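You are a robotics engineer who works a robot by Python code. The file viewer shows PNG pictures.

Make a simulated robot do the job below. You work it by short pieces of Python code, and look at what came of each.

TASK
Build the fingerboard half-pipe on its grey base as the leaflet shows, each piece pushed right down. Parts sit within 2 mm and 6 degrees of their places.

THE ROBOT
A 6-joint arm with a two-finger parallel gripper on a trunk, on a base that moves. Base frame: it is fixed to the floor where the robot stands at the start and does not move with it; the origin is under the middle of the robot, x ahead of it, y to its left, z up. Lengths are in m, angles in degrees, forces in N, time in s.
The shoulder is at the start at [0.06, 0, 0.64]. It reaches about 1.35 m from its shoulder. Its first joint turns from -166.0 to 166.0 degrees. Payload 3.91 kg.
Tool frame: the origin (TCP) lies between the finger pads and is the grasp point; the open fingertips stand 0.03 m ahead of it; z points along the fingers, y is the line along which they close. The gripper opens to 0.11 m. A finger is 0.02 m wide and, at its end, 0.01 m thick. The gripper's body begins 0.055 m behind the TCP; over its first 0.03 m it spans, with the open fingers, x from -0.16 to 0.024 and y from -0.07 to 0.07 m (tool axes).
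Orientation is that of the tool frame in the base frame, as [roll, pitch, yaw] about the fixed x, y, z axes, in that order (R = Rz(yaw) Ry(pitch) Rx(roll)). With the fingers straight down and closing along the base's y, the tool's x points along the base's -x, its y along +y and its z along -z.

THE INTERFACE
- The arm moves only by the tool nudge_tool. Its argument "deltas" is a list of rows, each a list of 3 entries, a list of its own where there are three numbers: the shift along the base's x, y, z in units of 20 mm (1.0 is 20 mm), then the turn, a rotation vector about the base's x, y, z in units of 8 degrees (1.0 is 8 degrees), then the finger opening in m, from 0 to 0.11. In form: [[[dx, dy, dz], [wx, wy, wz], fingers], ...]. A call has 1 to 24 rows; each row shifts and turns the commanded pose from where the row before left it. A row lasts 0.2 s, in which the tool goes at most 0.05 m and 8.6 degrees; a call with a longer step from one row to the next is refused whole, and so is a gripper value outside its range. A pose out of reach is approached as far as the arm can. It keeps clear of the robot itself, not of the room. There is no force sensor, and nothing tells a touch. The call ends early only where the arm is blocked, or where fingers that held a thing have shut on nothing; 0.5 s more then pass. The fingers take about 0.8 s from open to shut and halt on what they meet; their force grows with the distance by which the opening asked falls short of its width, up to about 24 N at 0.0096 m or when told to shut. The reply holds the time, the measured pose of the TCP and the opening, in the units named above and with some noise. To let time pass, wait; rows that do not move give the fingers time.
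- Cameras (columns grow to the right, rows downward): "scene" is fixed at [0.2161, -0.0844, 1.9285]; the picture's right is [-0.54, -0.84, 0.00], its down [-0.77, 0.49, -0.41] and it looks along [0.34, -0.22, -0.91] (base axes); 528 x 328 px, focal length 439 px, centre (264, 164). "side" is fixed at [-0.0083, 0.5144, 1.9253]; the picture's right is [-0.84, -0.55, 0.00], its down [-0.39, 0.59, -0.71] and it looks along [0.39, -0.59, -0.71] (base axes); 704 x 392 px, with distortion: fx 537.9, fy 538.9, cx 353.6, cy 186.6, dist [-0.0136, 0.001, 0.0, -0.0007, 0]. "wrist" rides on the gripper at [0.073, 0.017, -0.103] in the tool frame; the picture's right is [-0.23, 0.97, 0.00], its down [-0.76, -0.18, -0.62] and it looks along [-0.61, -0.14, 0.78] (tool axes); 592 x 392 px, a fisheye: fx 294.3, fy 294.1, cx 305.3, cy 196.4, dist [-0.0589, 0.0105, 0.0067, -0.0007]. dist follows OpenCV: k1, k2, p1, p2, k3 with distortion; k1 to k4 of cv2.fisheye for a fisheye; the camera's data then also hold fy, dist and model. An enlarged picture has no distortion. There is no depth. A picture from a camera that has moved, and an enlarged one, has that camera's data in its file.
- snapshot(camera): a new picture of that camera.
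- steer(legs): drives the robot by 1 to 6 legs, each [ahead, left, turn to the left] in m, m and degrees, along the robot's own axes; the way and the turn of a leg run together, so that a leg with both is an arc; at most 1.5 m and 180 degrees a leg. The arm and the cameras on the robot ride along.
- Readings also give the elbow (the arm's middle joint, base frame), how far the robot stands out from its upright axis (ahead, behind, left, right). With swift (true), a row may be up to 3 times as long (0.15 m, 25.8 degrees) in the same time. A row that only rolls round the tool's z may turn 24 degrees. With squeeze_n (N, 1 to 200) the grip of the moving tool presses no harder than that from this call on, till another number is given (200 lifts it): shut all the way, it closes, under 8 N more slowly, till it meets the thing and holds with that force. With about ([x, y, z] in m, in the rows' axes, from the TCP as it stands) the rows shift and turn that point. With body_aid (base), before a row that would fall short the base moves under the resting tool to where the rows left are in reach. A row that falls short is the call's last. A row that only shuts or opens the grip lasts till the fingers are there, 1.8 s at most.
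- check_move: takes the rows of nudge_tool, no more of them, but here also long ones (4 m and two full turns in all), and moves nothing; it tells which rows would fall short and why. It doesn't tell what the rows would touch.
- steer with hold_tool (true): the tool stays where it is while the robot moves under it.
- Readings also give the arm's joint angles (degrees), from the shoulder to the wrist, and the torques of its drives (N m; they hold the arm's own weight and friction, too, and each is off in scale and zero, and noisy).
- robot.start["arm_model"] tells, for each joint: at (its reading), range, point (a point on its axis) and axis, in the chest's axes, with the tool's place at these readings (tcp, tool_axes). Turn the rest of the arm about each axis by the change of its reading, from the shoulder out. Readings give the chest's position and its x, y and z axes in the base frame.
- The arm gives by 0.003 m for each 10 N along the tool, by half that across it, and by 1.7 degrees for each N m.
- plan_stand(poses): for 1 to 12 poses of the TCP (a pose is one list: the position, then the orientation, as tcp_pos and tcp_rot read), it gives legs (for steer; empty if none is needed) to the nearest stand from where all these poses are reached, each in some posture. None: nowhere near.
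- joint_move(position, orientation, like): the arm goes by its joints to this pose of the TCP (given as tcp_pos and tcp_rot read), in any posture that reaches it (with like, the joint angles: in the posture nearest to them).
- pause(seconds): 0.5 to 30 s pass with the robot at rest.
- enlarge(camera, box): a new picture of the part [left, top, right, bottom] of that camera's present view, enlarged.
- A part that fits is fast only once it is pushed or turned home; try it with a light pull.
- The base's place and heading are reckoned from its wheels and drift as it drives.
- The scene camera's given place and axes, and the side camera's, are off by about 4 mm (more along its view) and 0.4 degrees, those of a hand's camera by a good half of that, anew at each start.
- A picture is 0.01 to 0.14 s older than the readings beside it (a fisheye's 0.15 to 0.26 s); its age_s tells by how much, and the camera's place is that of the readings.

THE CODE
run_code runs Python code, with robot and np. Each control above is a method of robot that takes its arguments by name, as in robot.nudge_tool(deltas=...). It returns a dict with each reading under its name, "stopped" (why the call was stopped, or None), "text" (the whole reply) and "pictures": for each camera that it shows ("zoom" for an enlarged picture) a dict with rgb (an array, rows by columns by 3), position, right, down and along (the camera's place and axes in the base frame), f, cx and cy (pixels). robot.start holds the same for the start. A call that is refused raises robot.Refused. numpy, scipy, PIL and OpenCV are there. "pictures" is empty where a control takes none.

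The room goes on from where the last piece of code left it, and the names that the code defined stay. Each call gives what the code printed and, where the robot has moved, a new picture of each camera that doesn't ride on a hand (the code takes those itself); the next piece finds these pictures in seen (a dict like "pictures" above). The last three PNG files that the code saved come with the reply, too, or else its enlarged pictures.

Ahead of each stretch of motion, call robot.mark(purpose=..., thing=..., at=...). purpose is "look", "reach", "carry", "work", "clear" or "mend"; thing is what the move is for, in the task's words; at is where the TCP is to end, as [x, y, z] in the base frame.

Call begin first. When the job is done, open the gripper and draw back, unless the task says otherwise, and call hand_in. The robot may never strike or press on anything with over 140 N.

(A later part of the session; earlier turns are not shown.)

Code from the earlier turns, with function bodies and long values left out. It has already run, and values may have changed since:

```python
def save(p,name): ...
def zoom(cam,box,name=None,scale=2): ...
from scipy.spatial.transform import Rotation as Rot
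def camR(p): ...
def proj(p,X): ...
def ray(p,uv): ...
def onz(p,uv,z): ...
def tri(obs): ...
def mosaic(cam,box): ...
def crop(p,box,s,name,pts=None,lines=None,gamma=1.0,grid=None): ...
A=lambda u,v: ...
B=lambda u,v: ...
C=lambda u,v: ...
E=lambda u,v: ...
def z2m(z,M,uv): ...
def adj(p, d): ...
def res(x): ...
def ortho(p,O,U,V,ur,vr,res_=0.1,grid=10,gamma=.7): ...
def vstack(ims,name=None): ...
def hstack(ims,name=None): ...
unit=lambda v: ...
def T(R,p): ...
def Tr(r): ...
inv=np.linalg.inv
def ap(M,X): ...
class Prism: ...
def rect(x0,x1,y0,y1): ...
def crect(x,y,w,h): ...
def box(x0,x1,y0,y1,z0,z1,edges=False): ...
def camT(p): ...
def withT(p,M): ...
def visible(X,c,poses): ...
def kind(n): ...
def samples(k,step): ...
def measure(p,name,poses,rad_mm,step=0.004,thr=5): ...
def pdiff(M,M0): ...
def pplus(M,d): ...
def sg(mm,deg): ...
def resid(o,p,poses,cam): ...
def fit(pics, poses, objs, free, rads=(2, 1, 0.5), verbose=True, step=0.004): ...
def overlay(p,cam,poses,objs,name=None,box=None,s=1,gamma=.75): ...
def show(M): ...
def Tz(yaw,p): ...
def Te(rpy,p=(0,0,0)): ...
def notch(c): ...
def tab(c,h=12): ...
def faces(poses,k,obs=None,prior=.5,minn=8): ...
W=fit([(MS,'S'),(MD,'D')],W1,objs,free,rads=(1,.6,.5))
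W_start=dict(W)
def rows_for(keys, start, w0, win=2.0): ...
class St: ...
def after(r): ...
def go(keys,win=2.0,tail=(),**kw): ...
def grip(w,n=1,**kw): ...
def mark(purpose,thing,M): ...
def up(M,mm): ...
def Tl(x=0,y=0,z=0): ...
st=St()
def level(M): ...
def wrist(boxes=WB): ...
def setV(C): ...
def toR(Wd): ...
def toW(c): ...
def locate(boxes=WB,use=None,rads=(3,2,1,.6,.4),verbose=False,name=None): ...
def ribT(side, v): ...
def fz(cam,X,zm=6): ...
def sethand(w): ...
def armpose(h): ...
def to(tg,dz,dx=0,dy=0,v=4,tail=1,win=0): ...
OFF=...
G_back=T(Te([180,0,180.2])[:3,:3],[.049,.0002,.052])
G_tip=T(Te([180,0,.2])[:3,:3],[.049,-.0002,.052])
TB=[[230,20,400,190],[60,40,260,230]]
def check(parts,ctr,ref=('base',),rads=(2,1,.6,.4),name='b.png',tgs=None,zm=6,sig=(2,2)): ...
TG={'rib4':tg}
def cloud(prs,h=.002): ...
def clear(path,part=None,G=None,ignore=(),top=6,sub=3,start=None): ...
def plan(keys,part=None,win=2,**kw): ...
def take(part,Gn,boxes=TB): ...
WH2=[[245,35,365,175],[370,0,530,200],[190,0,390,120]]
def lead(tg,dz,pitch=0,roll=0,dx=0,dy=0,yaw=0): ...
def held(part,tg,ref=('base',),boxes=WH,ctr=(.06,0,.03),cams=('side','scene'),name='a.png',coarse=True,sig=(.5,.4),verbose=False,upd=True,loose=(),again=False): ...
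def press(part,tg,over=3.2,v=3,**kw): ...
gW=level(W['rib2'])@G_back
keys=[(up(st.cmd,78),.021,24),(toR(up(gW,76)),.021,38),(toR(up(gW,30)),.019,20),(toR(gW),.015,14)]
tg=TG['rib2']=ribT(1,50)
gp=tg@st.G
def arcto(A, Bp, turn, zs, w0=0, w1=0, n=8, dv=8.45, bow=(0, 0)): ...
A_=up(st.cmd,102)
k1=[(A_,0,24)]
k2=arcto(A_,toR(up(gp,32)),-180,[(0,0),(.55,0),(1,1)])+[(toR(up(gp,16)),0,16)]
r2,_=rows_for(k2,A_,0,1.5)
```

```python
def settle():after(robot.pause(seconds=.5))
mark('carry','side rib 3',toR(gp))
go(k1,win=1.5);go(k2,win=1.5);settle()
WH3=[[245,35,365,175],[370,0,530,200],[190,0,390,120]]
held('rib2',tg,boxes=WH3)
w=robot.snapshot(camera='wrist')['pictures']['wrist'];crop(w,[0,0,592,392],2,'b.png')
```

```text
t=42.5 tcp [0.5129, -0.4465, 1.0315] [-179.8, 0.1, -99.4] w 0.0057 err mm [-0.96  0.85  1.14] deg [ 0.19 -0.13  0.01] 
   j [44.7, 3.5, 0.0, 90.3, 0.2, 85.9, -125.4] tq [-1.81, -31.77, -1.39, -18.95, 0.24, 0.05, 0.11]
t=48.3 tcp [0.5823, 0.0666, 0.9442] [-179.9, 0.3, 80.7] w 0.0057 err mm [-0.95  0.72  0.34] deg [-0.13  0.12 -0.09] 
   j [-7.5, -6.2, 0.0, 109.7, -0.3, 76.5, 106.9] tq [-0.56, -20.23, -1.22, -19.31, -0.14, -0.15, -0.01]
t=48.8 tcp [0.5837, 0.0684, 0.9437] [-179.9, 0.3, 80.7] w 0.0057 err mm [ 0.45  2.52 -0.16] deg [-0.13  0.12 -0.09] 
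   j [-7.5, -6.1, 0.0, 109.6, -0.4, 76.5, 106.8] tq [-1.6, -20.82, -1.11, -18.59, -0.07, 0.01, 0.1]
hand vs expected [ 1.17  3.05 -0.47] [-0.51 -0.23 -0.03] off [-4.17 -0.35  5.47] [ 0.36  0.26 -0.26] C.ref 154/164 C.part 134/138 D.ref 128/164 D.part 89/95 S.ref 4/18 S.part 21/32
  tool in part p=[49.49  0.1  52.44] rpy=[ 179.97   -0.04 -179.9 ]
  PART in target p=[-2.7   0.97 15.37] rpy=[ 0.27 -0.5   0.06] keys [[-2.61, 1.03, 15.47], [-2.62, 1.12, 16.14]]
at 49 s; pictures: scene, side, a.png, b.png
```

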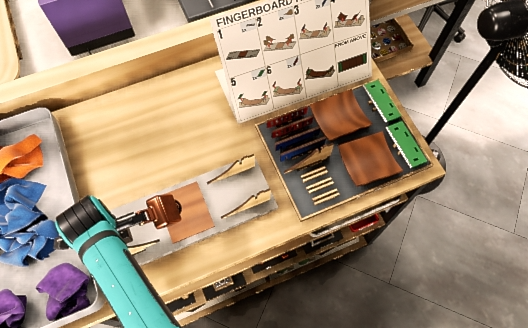

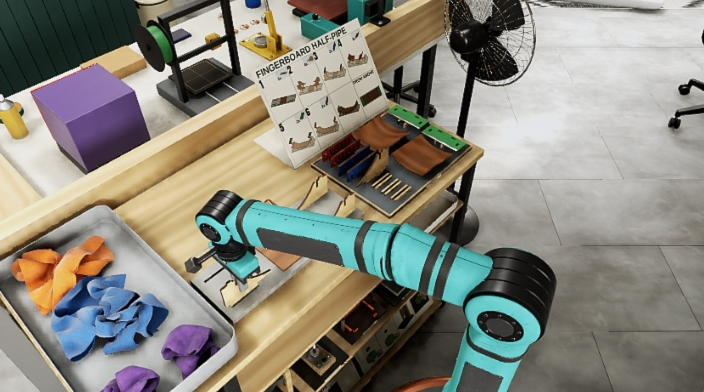

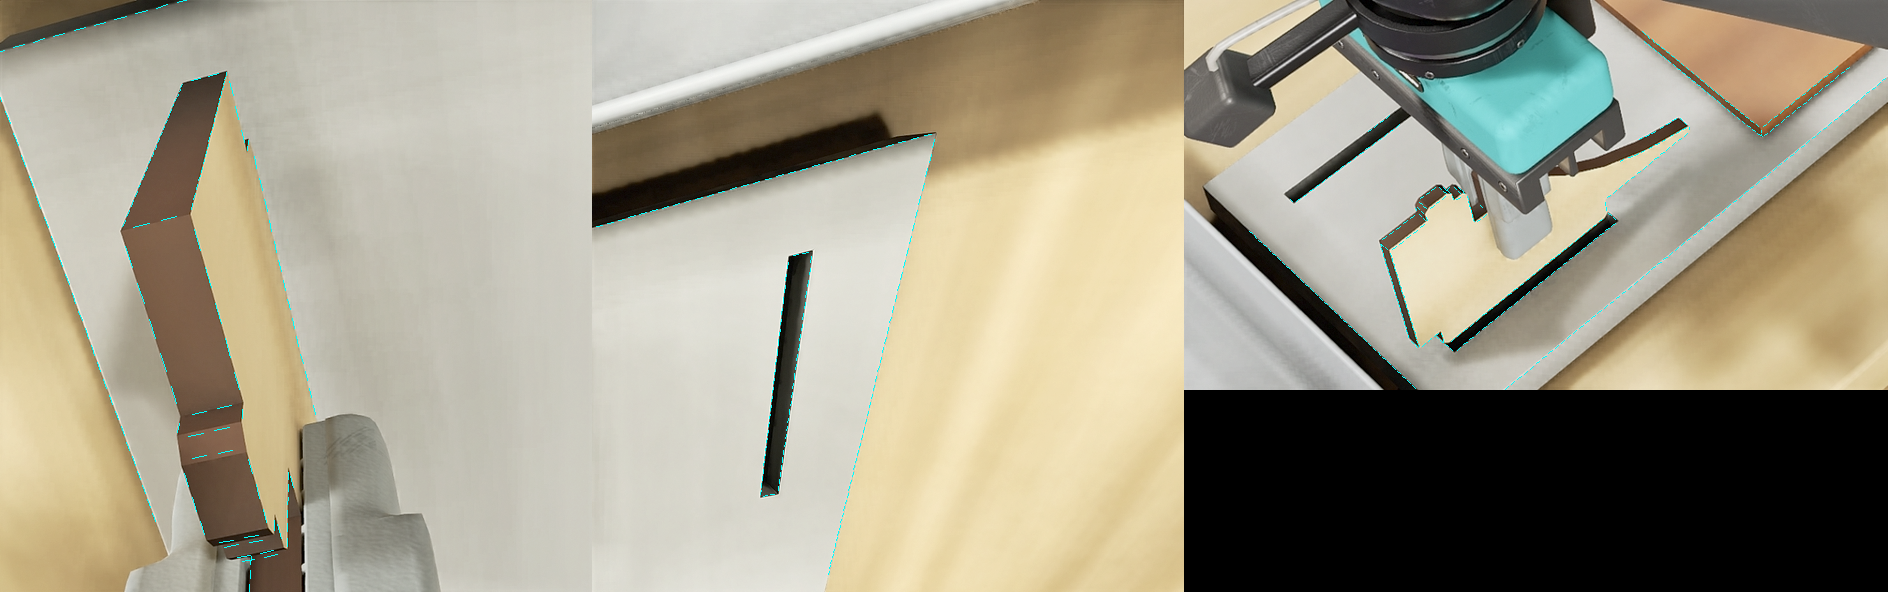

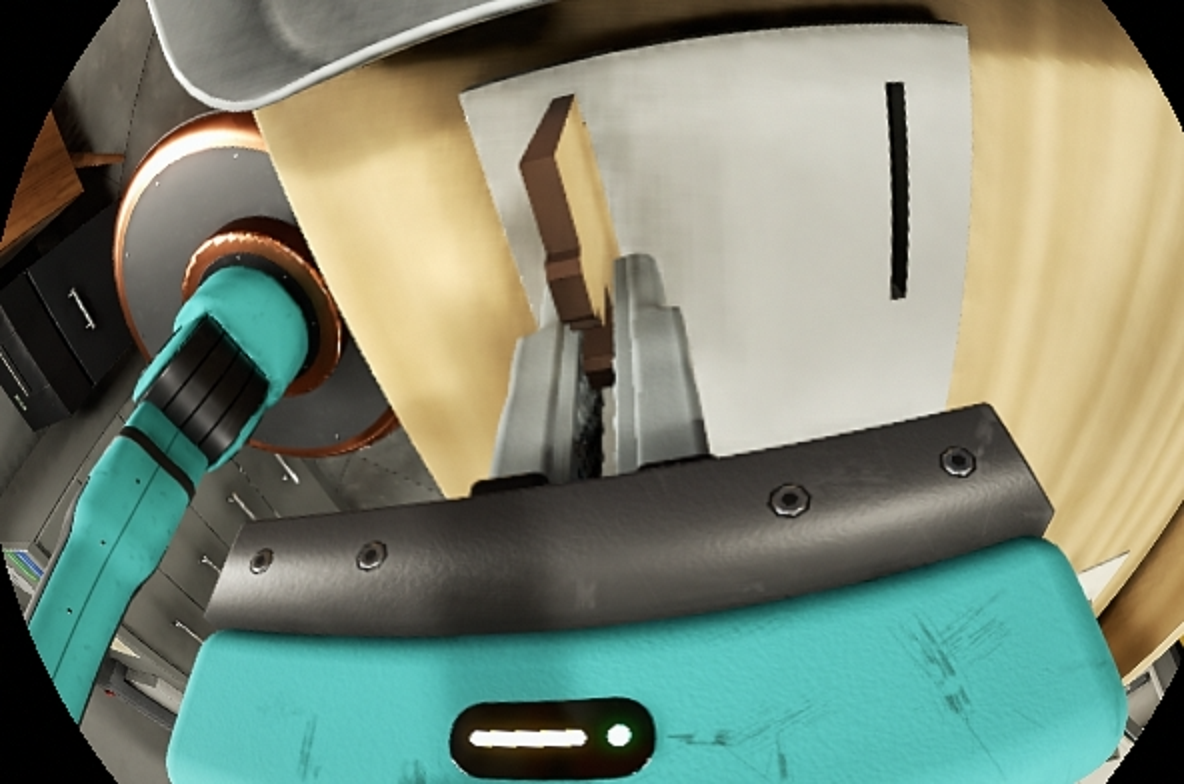

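```python
def rebase(attached=()):
    sethand(st.width);h=toW(st.cmd);Wt=dict(W,hand=h,arm=armpose(h))
    pf=[(fz(c,ap(W['base'],[u,0,0]),5),k) for u in(-.16,0,.16) for c,k in(('side','D'),('scene','S'))]
    Wt=fit(pf,Wt,['base'],{'base':(W['base'],sg([3,3,.01],[.001,.001,1]))},rads=(2,1,.6,.4))
    print('base moved since start',show(inv(W_start['base'])@Wt['base']));D_=Wt['base']@inv(W['base'])
    for k in list(attached)+['base']:W[k]=D_@W[k]
    for k in TG:TG[k]=D_@TG[k]
rebase(['rib3','rib4']);tg=TG['rib2']
held('rib2',tg,boxes=WH3,again=True)
p=fz('side',ap(W['sheet2'],[-.04,0,0]));crop(p,[0,0,704,390],2.2,'b.png',gamma=.45)
```

```text
base D n=63 in=63 med=0.06mm | S n=152 in=152 med=0.05mm | D n=88 in=79 med=0.10mm | S n=142 in=142 med=0.08mm | D n=187 in=168 med=0.06mm | S n=32 in=15 med=0.39mm
base moved since start p=[0.01 0.   0.  ] rpy=[-0.   -0.   -0.03]
hand vs expected [ 0.06  0.   -0.02] [ 0.01 -0.02 -0.03] off [-4.22 -0.35  5.5 ] [ 0.35  0.28 -0.23] C.ref 156/165 C.part 134/138 D.ref 141/174 D.part 92/97 S.ref 5/21 S.part 26/36
  tool in part p=[49.46  0.1  52.53] rpy=[ 179.97   -0.05 -179.92]
  PART in target p=[-2.65  0.93 15.25] rpy=[ 0.29 -0.5   0.09] keys [[-2.56, 1.0, 15.35], [-2.56, 1.12, 16.02]]
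at 49 s; pictures: a.png, b.png
```

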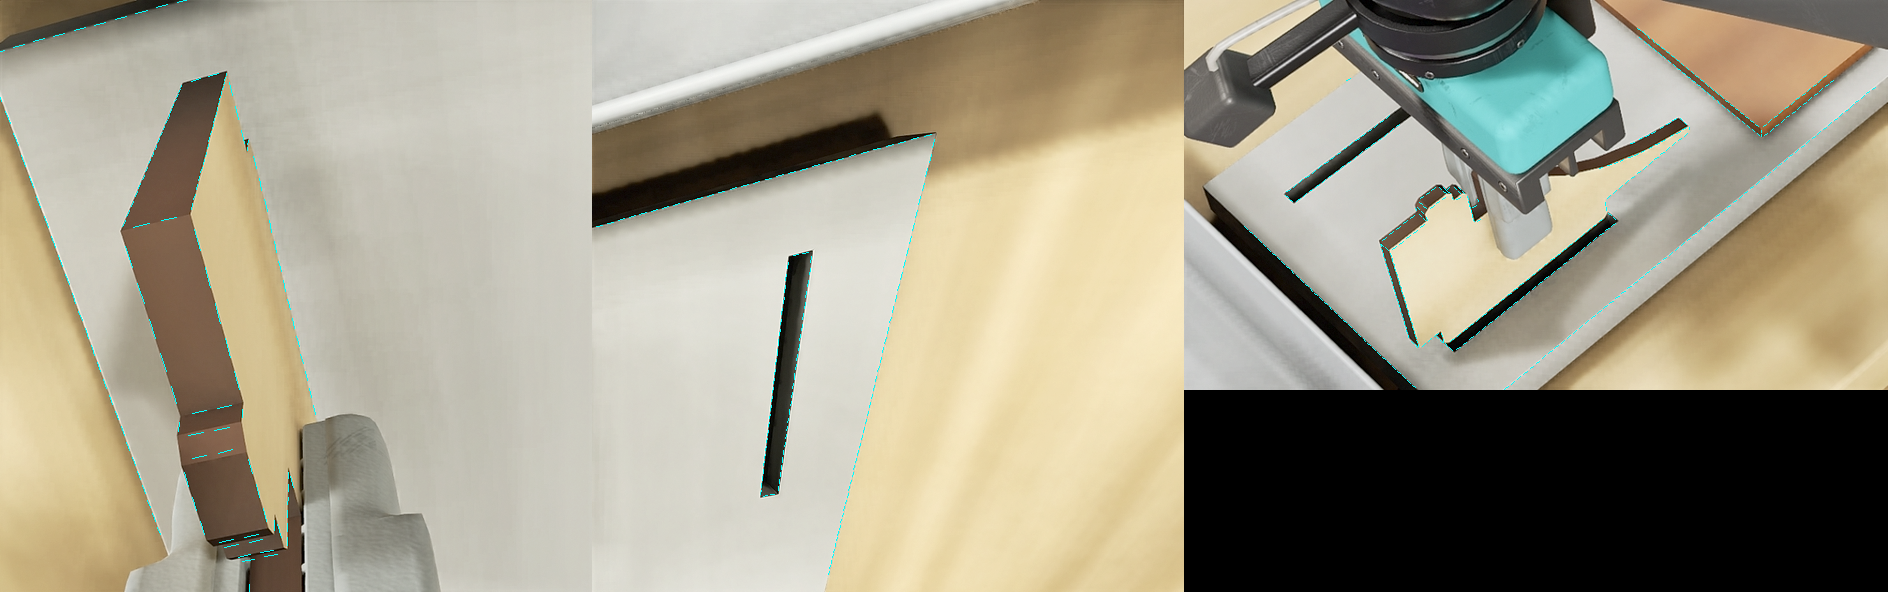

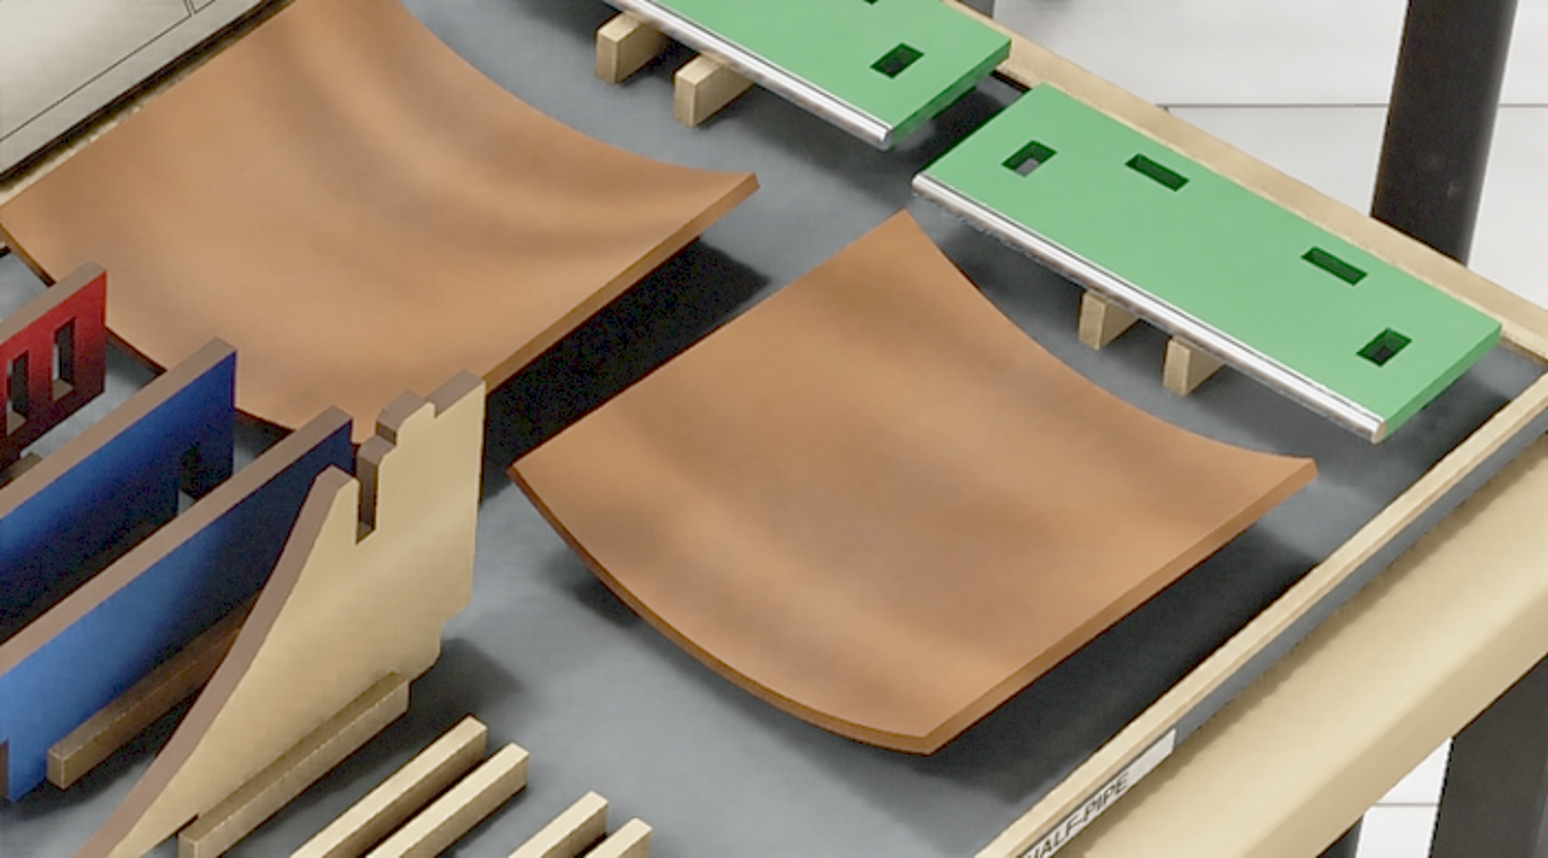

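```python
go([(lead(tg,11.9,pitch=.2),0,6)],win=0,tail=[0]*3)
held('rib2',tg,boxes=WH3,coarse=False,sig=(.15,.1))
```

```text
t=49.7 tcp [0.581, 0.0632, 0.9403] [-179.6, -0.4, 80.8] w 0.0057 err mm [-1.    0.48  0.22] deg [-0.13  0.13  0.11] 
   j [-6.7, -6.2, 0.0, 110.1, 0.5, 76.3, 105.8] tq [-1.38, -20.48, -1.47, -19.29, -0.17, -0.08, 0.06]
hand vs expected [ 0.25 -0.97  0.44] [0.14 0.21 0.1 ] off [-4.48  0.62  5.06] [ 0.21  0.07 -0.32] C.ref 166/181 C.part 133/139 D.ref 148/168 D.part 94/108 S.ref 1/15 S.part 30/39
  tool in part p=[49.42  0.15 52.68] rpy=[ 179.95   -0.03 -179.88]
  PART in target p=[ 0.86  0.09 12.47] rpy=[-0.25  0.33  0.05] keys [[0.81, 0.05, 12.41], [0.81, 0.12, 11.97]]
at 50 s; pictures: scene, side, a.png
```

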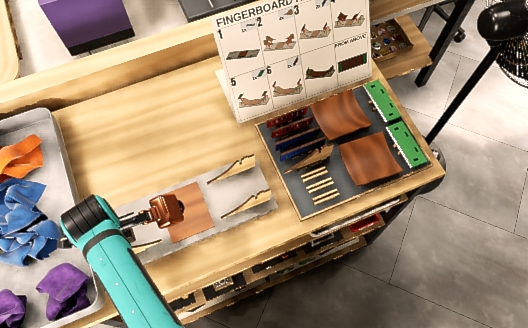

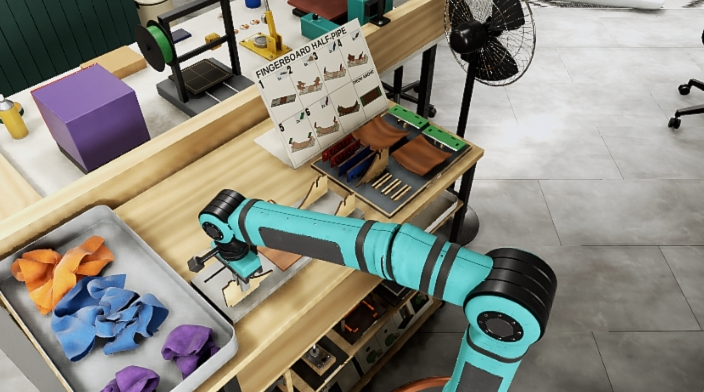

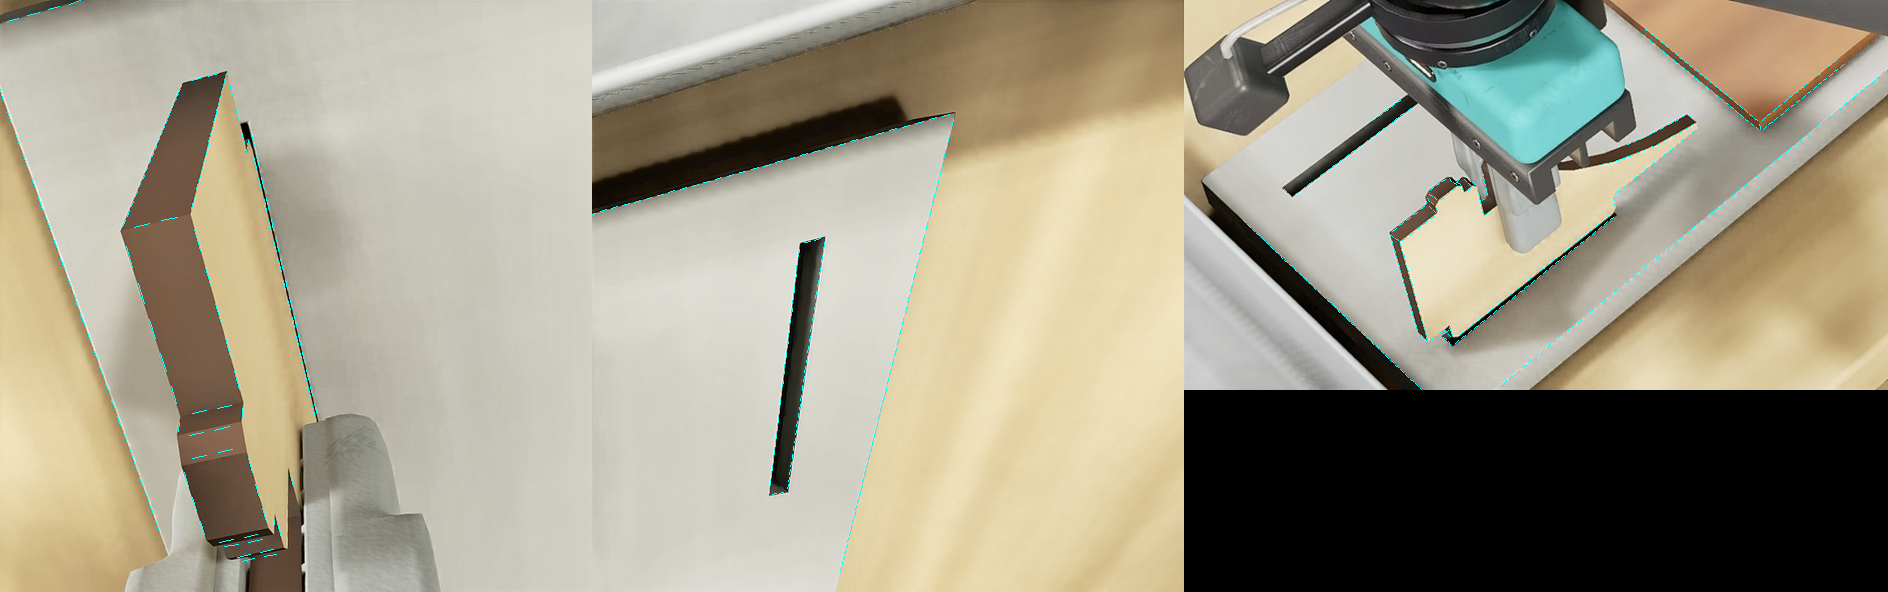

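```python
def shift(tg,dx,dy,dz,v=4.5,tail=3):
    go([(pplus(st.cmd,np.r_[tg[:3,:3]@np.array([dx,dy,dz])/1000,0,0,0]),st.w,v)],win=0,tail=[st.w]*tail)
shift(tg,-.6,-.05,-4.4)
held('rib2',tg,boxes=WH3,coarse=True,sig=(.15,.1))
```

```text
t=50.6 tcp [0.5815, 0.0644, 0.9368] [-179.6, -0.4, 80.8] w 0.0057 err mm [-0.54  1.08  1.12] deg [-0.13  0.13  0.11] 
   j [-6.8, -6.1, 0.0, 110.5, 0.5, 75.8, 105.9] tq [-0.86, -20.82, -1.11, -19.12, -0.02, -0.03, 0.06]
hand vs expected [ 0.31 -0.06  0.2 ] [ 0.13  0.15 -0.01] off [-4.78  0.68  4.86] [ 0.08 -0.08 -0.31] C.ref 156/177 C.part 132/138 D.ref 128/163 D.part 88/91 S.ref 5/18 S.part 33/36
  tool in part p=[49.39  0.2  52.61] rpy=[ 179.87   -0.09 -179.83]
  PART in target p=[0.27 0.11 8.37] rpy=[-0.5   0.36 -0.01] keys [[0.21, 0.03, 8.3], [0.21, 0.02, 7.81]]
at 51 s; pictures: scene, side, a.png
```

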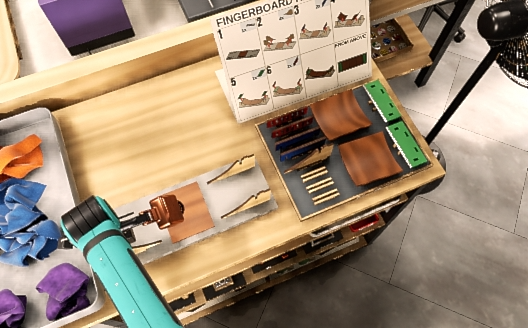

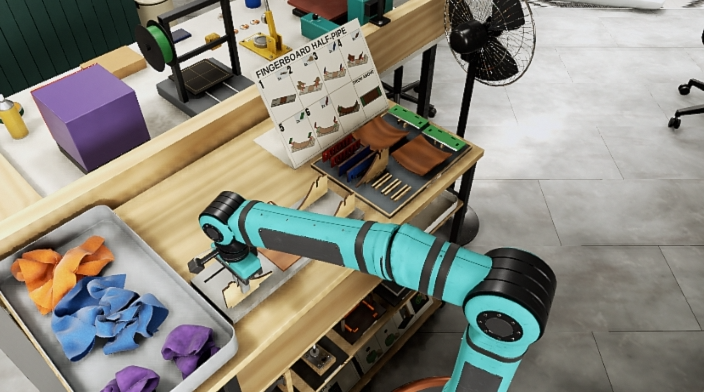

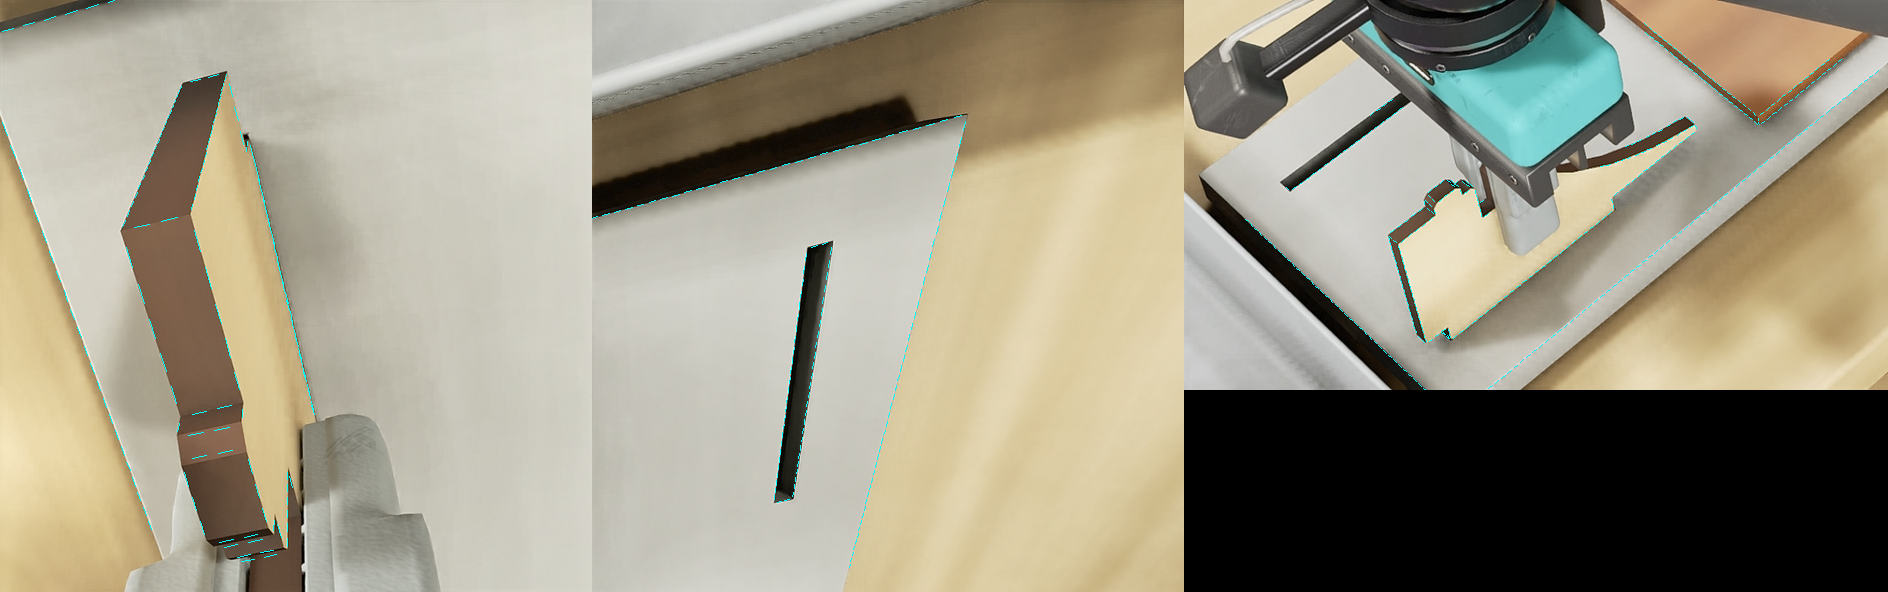

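```python
OFF['L80']=np.r_[np.array([-4.6,.6,4.9])/1000,np.radians([.2,.08,-.3])]
mark('work','side rib 3',toR(tg@st.G))
press('rib2',tg,boxes=WH3,v=3.5)
```

```text
t=51.9 tcp [0.5814, 0.0652, 0.929] [180.0, 0.0, 80.8] w 0.0057 err mm [-0.18  1.2   4.57] deg [-0.15  0.23  0.11] 
   j [-7.1, -6.1, 0.0, 111.3, 0.0, 74.7, 106.3] tq [-2.07, -14.32, -1.3, -14.58, 0.32, -0.28, 0.13]
hand vs expected [-0.52  0.14  0.29] [-0.01 -0.16 -0.01] off [-4.26  0.54  1.37] [ 0.09  0.08 -0.31] C.ref 158/171 C.part 111/113 D.ref 109/145 D.part 83/85 S.ref 0/15 S.part 29/32
  tool in part p=[49.51  0.15 52.14] rpy=[ 179.84   -0.17 -179.81]
  PART in target p=[-0.12 -0.34  0.71] rpy=[ 0.14 -0.06 -0.03] keys [[-0.11, -0.32, 0.72], [-0.11, -0.36, 0.8]]
at 52 s; pictures: scene, side, a.png
```

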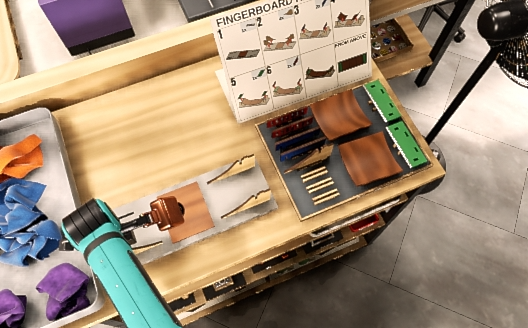

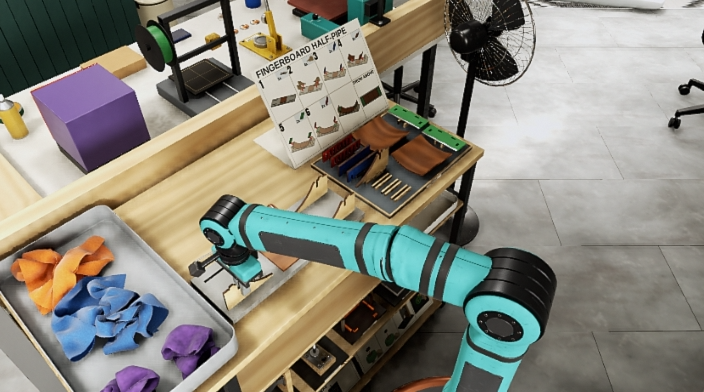

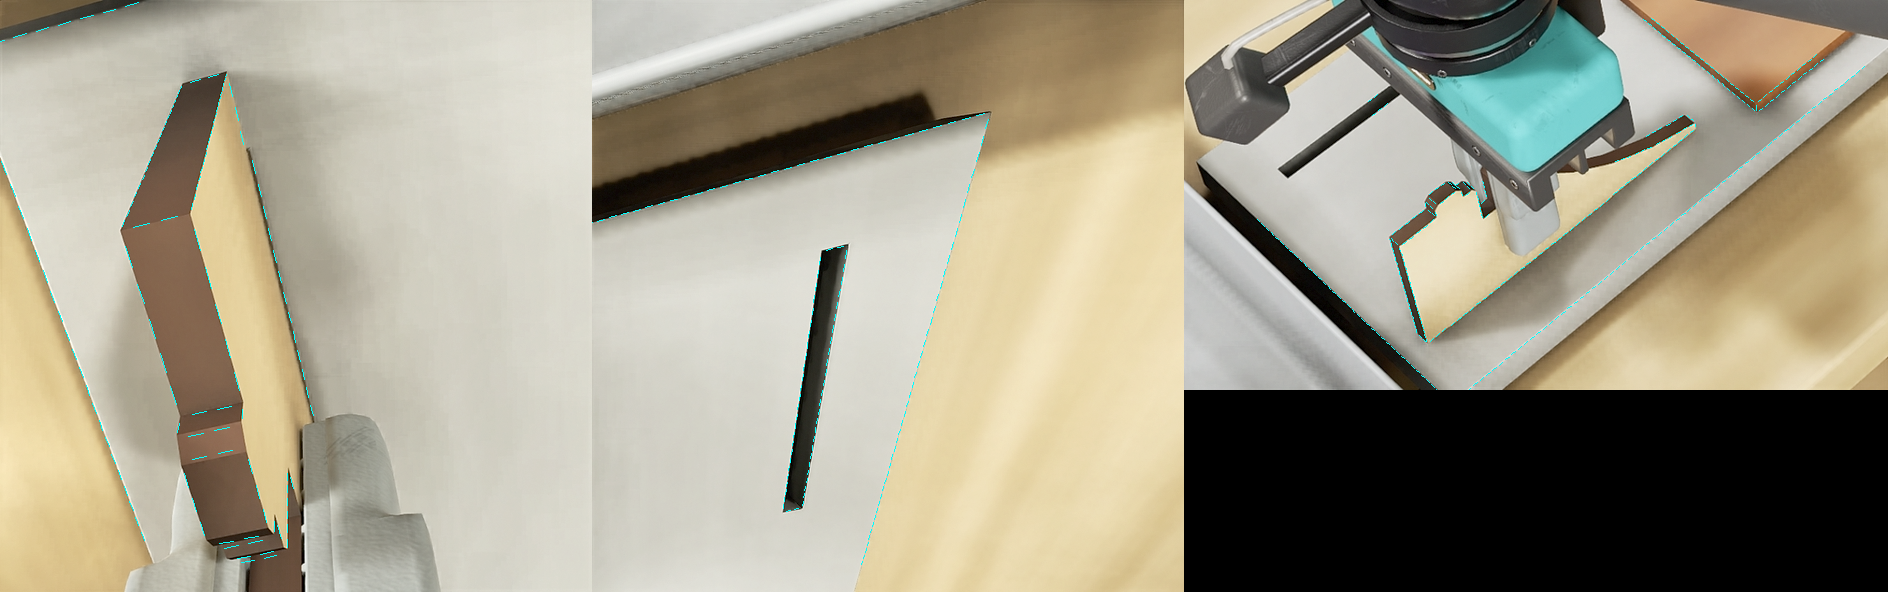

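```python
mark('clear','side rib 3',up(st.cmd,78));grip(.021)
OFF['tray80']=np.r_[np.array([-5.8,1.1,4.5])/1000,np.radians([.2,.05,-.3])]
st.off=OFF['tray80'].copy();gW=level(W['rib1'])@G_tip
keys=[(up(st.cmd,82),.021,24),(toR(up(gW,78)),.021,44),(toR(up(gW,30)),.02,20),(toR(gW),.016,14)]
plan(keys)
mark('reach','side rib 4',toR(gW));go(keys,tail=[.016]*2)
TB2=[[150,0,380,190],[350,0,560,220]]
locate(TB2,name='a.png');print(show(inv(W['rib1'])@st.V))
check(['rib2'],ap(tg,[.06,.04,.02]))
w=robot.snapshot(camera='wrist')['pictures']['wrist'];crop(w,[0,0,592,392],2,'c.png',gamma=.7)
```

```text
t=52.6 tcp [0.5815, 0.0665, 0.925] [-179.9, 0.1, 80.8] w 0.0209 err mm [-0.08  2.5   0.57] deg [-0.23  0.34  0.11] 
   j [-7.2, -6.0, 0.0, 111.6, 0.0, 74.3, 106.4] tq [-1.04, -20.61, -1.34, -18.5, -0.04, -0.16, 0.09]
rows 22 clearances: fingers-rib1 4.8@21; fingers-rib2 5.6@1; fingers-brace2 16.4@20; fingers-base 21.7@0; fingers-tray 23.8@21
t=58.2 tcp [0.5464, -0.4547, 0.9291] [-179.8, -0.4, 80.7] w 0.0176 err mm [-0.63  0.22  0.9 ] deg [0.23 0.08 0.08] 
   j [43.1, 7.2, 0.0, 96.5, 0.3, 76.4, 56.1] tq [-1.77, -35.94, -1.47, -19.6, 0.08, -0.18, 0.12]
hand p=[ 552.7  -456.22  923.19] rpy=[-179.86   -0.31   80.96] vs expected [-0.13 -0.2  -0.51] [0.32 0.09 0.04] n 768 in 739 off [-5.67  1.3   5.01] [-0.13 -0.04 -0.34]
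p=[48.77 -0.06 51.5 ] rpy=[-179.9    -0.31    0.24]
  rib2 D n=120 in=119 med=0.06mm | S n=100 in=91 med=0.09mm
  base D n=226 in=222 med=0.06mm | S n=125 in=125 med=0.07mm
rib2 in its place: p=[-0.08 -0.33  0.17] rpy=[-0.2   0.03  0.1 ]
at 58 s; pictures: scene, side, a.png, b.png, c.png
```

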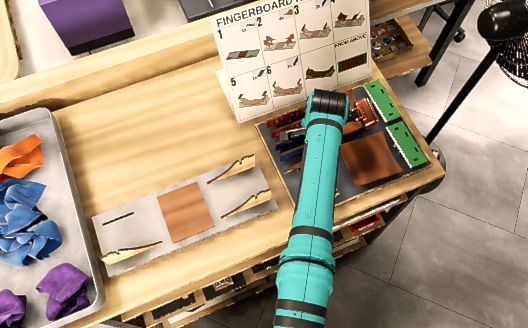

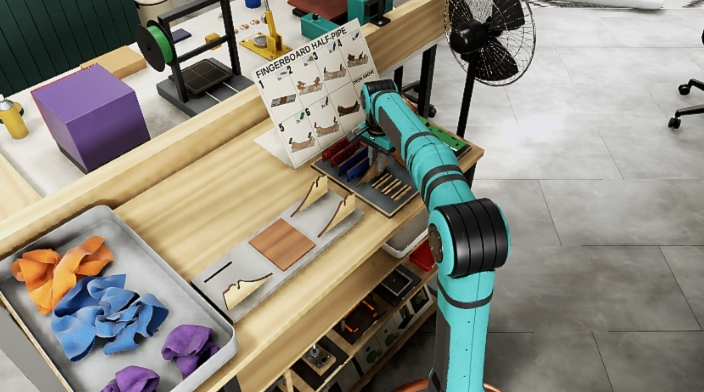

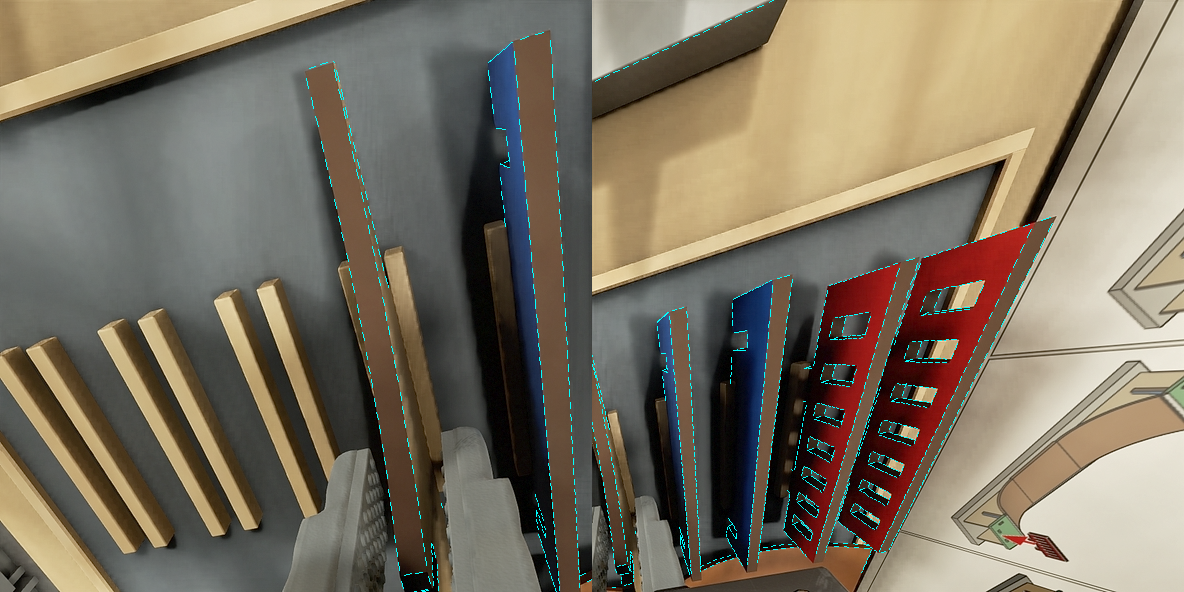

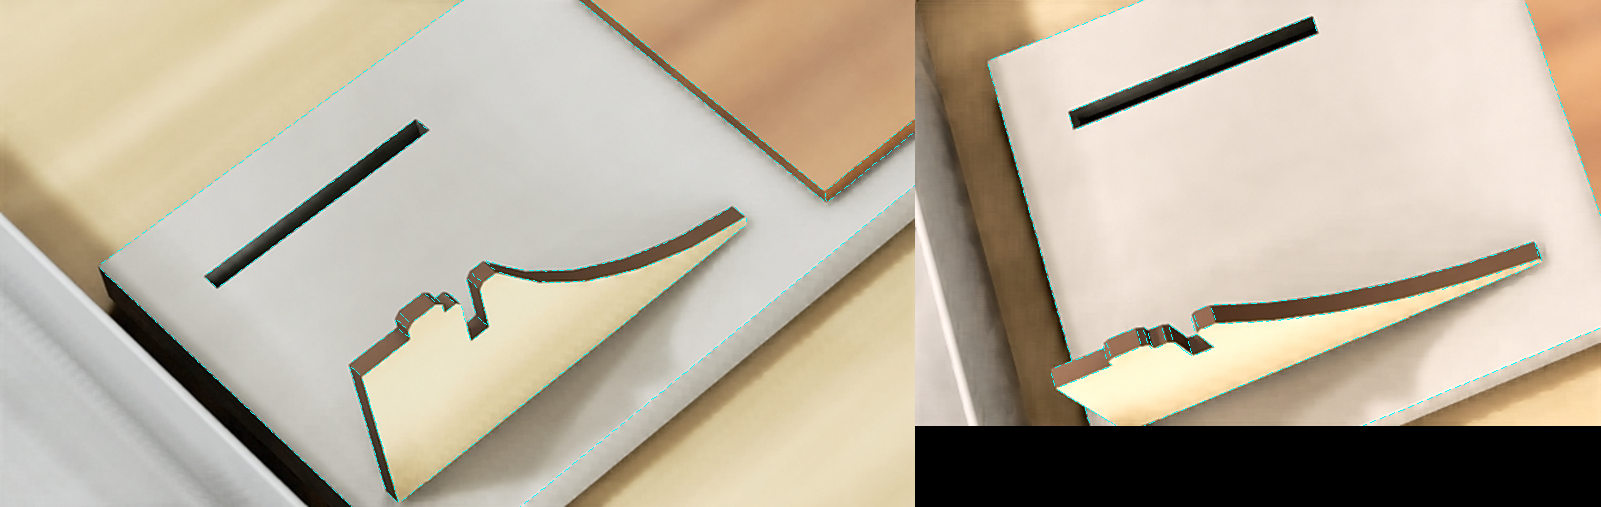

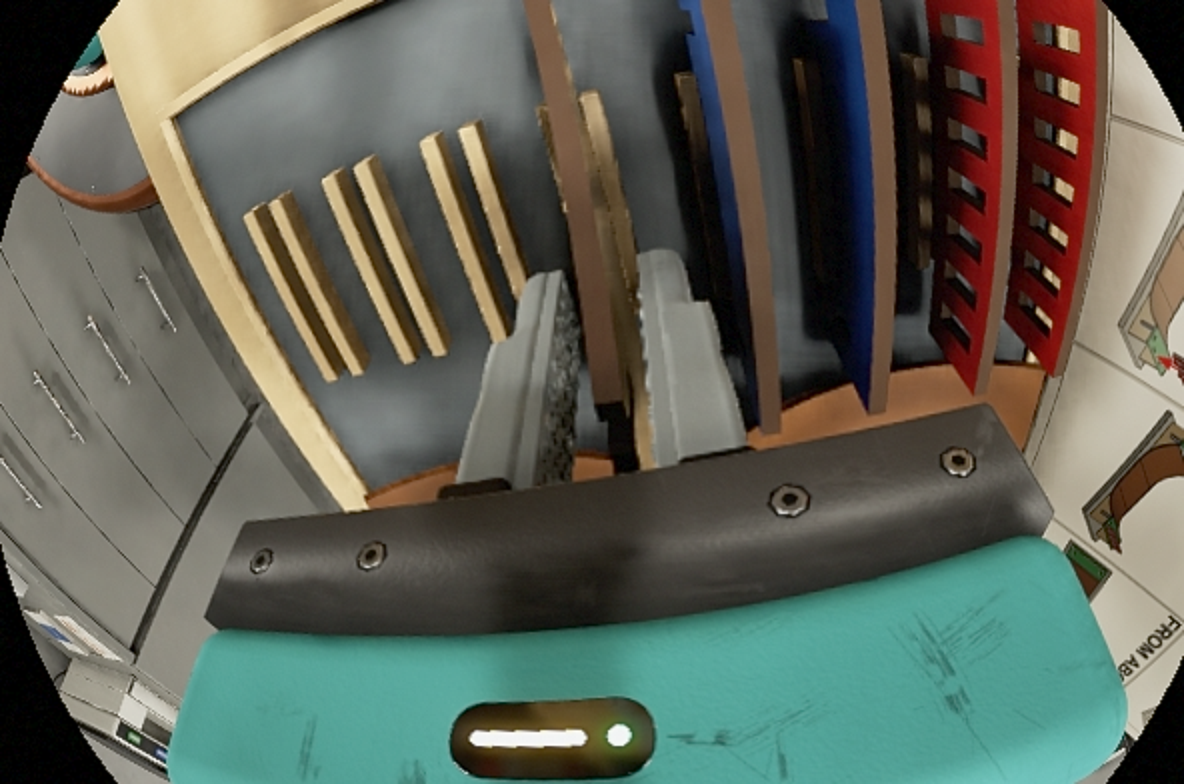

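```python
Gm=inv(W['rib1'])@st.V
take('rib1',G_tip);st.G[:3,:3]=Te([180,-.3,.17])[:3,:3]
tg=TG['rib1']=ribT(1,-50);gp=tg@st.G;st.off=OFF['L'].copy();st.off[0]=-.0036
A_=up(st.cmd,100)
k1=[(A_,0,24)];k2=arcto(A_,toR(up(gp,32)),180,[(0,0),(.55,0),(1,1)],bow=(.03,0))+[(toR(up(gp,15.5)),0,16)]
rows=plan(k1+k2,'rib1');r2,_=rows_for(k2,A_,0,1.5);print(len(r2))
print(robot.check_move(deltas=[[[0,0,5.],[0,0,0],0]]+[[list(np.add(a[0],b_[0])),list(np.add(a[1],b_[1])),0] for a,b_ in zip(r2[::2],r2[1::2])])['text'])
c=ap(W['base'],[.32,-.05,.02]);pd=fz('side',c,4);ps=fz('scene',c,4);hstack([crop(pd,[0,0,704,390],1.3,None),crop(ps,[0,0,528,328],1.3,None)],'b.png')
```

```text
t=58.8 tcp [0.5481, -0.4535, 0.9297] [-179.6, 0.0, 80.7] w 0.0056 err mm [1.07 1.42 1.5 ] deg [-0.14  0.35  0.08] 
   j [42.9, 7.3, 0.0, 96.4, -0.2, 76.5, 56.4] tq [-1.06, -36.51, -1.43, -19.29, -0.07, -0.22, 0.1]
rows 29 clearances: part-tray 0.1@0; part-base 5.5@28; part-table 7.6@0; part-bin 15.6@28; part-rib3 21.7@12; part-sheet2 23.6@0
24
every row is in reach
Traceback (most recent call last):
  File "code53", line 9, in <module>
    c=ap(W['base'],[.32,-.05,.02]);pd=fz('side',c,4);ps=fz('scene',c,4);hstack([crop(pd,[0,0,704,390],1.3,None),crop(ps,[0,0,528,328],1.3,None)],'b.png')
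                                                        ~~^^^^^^^^^^^^^
  File "code25", line 11, in fz
    return zoom(cam,[float(u-Wd/zm/2),float(v-H/zm/2),float(u+Wd/zm/2),float(v+H/zm/2)])
  File "code2", line 3, in zoom
    r=robot.enlarge(camera=cam,box=box); z=r['pictures']['zoom']
Refused: -14.806824348876944 is not a number from 0 to 528
at 59 s; pictures: scene, side, 295_zoom.png
```

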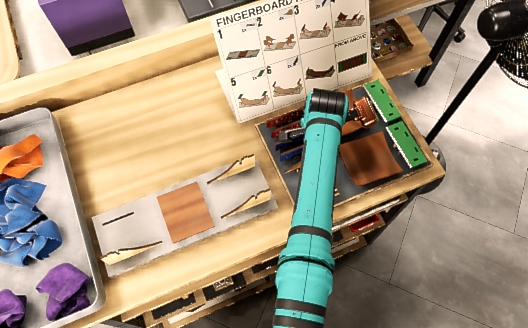

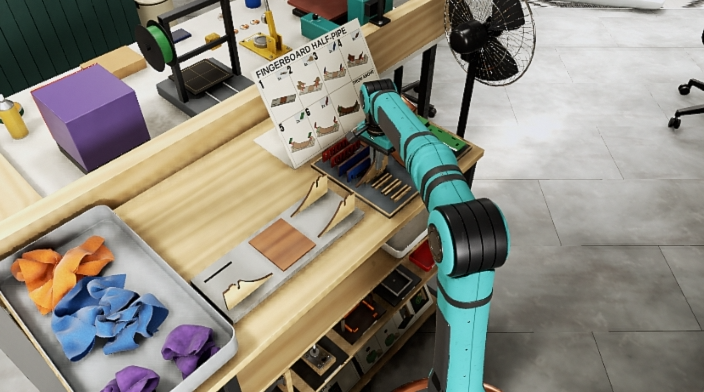

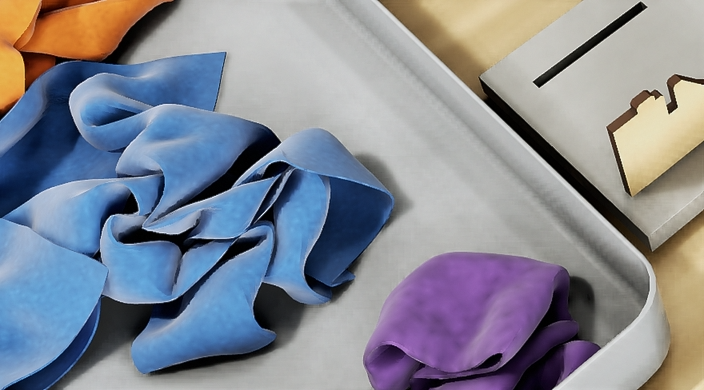

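```python
def fz(cam,X,zm=6):
    p0=robot.start['pictures'][cam];H,Wd=p0['rgb'].shape[:2];u,v=proj(withT(p0,W['S' if cam=='scene' else 'D']),X)[0]
    a,b_=Wd/zm/2,H/zm/2;u=np.clip(u,a+.01,Wd-a-.01);v=np.clip(v,b_+.01,H-b_-.01)
    return zoom(cam,[float(u-a),float(v-b_),float(u+a),float(v+b_)])
mark('carry','side rib 4',toR(gp))
go(k1,win=1.5);go(k2,win=1.5);settle()
WH4=[[225,0,365,175],[370,0,540,200],[150,0,420,120],[150,120,290,260]]
held('rib1',tg,ref=('base','rib2'),boxes=WH4,loose=('rib2',))
```

```text
t=60.4 tcp [0.5472, -0.4538, 1.0285] [-179.6, 0.0, 80.7] w 0.0056 err mm [0.17 1.12 0.3 ] deg [-0.14  0.35  0.08] 
   j [43.0, 6.6, 0.0, 86.8, -0.2, 86.7, 56.3] tq [-0.78, -36.53, -0.73, -19.66, 0.14, -0.13, -0.03]
t=66.1 tcp [0.6815, 0.0546, 0.9441] [-179.7, -0.4, -99.5] w 0.0056 err mm [0.3  3.81 1.95] deg [ 0.   -0.31 -0.22] 
   j [-5.1, 2.8, 0.0, 100.3, -0.5, 76.6, -75.3] tq [-0.6, -30.75, -1.47, -19.1, 0.17, -0.25, 0.06]
t=66.6 tcp [0.6805, 0.0523, 0.9435] [-179.7, -0.4, -99.5] w 0.0056 err mm [-0.7   1.51  1.35] deg [ 0.   -0.31 -0.22] 
   j [-5.0, 2.8, 0.0, 100.3, -0.5, 76.6, -75.4] tq [-1.03, -31.67, -1.2, -19.17, 0.28, -0.13, 0.16]
hand vs expected [-0.02  1.8   0.66] [-0.18 -0.22 -0.23] off [-3.58  0.9   4.34] [ 0.03  0.25 -0.06] C.ref 249/276 C.part 103/105 D.ref 193/195 D.part 116/117 S.ref 18/18 S.part 36/40
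  tool in part p=[48.84 -0.18 52.39] rpy=[-179.73   -0.14   -0.05]
  PART in target p=[-1.56 -0.34 15.01] rpy=[-0.03 -0.31 -0.02] keys [[-1.5, -0.35, 15.07], [-1.51, -0.37, 15.49]]
    rib2 p=[-0.01 -0.11  0.36] rpy=[-0.03  0.04  0.01]
at 67 s; pictures: scene, side, a.png
```

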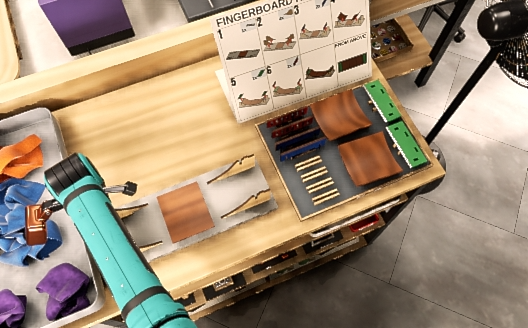

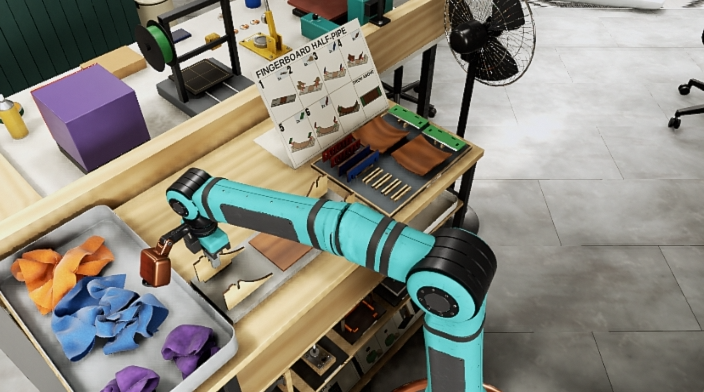

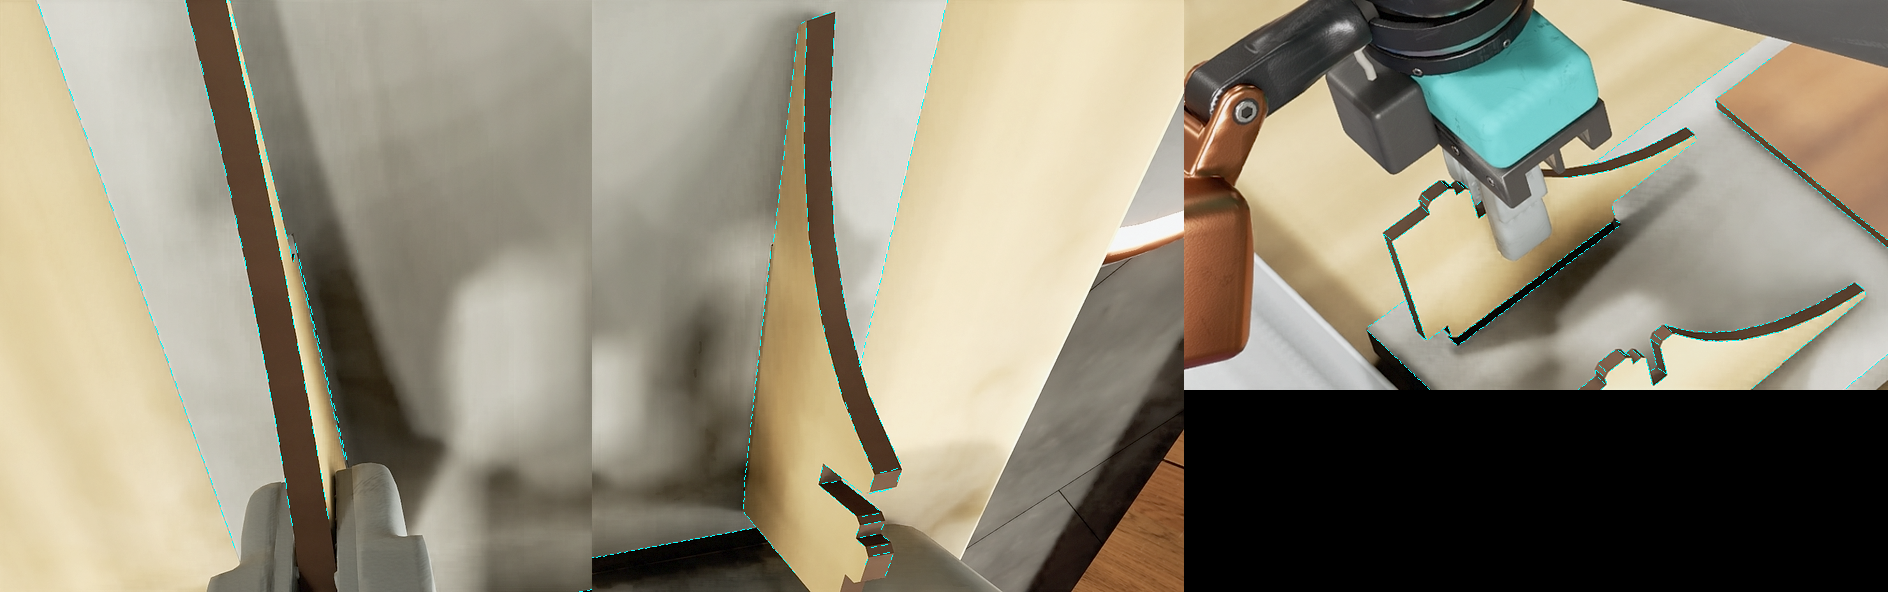

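```python
shift(tg,1.3,.3,-3.4)
held('rib1',tg,ref=('base','rib2'),boxes=WH4,coarse=False,sig=(.2,.15))
```

```text
t=67.5 tcp [0.6813, 0.051, 0.9405] [-179.7, -0.4, -99.5] w 0.0056 err mm [0.02 1.54 1.75] deg [ 0.   -0.31 -0.22] 
   j [-4.9, 2.8, 0.0, 100.6, -0.5, 76.2, -75.5] tq [-1.35, -31.73, -1.37, -18.91, 0.32, -0.15, 0.08]
hand vs expected [ 0.03 -0.65 -0.09] [-0.01  0.   -0.  ] off [-3.61  1.55  4.43] [ 0.04  0.25 -0.06] C.ref 241/256 C.part 103/106 D.ref 182/185 D.part 115/116 S.ref 14/14 S.part 42/42
  tool in part p=[49.02 -0.26 52.83] rpy=[-179.83   -0.14    0.05]
  PART in target p=[ 0.22  0.34 11.07] rpy=[ 0.07 -0.32 -0.11] keys [[0.27, 0.33, 11.14], [0.27, 0.18, 11.56]]
at 68 s; pictures: scene, side, a.png
```

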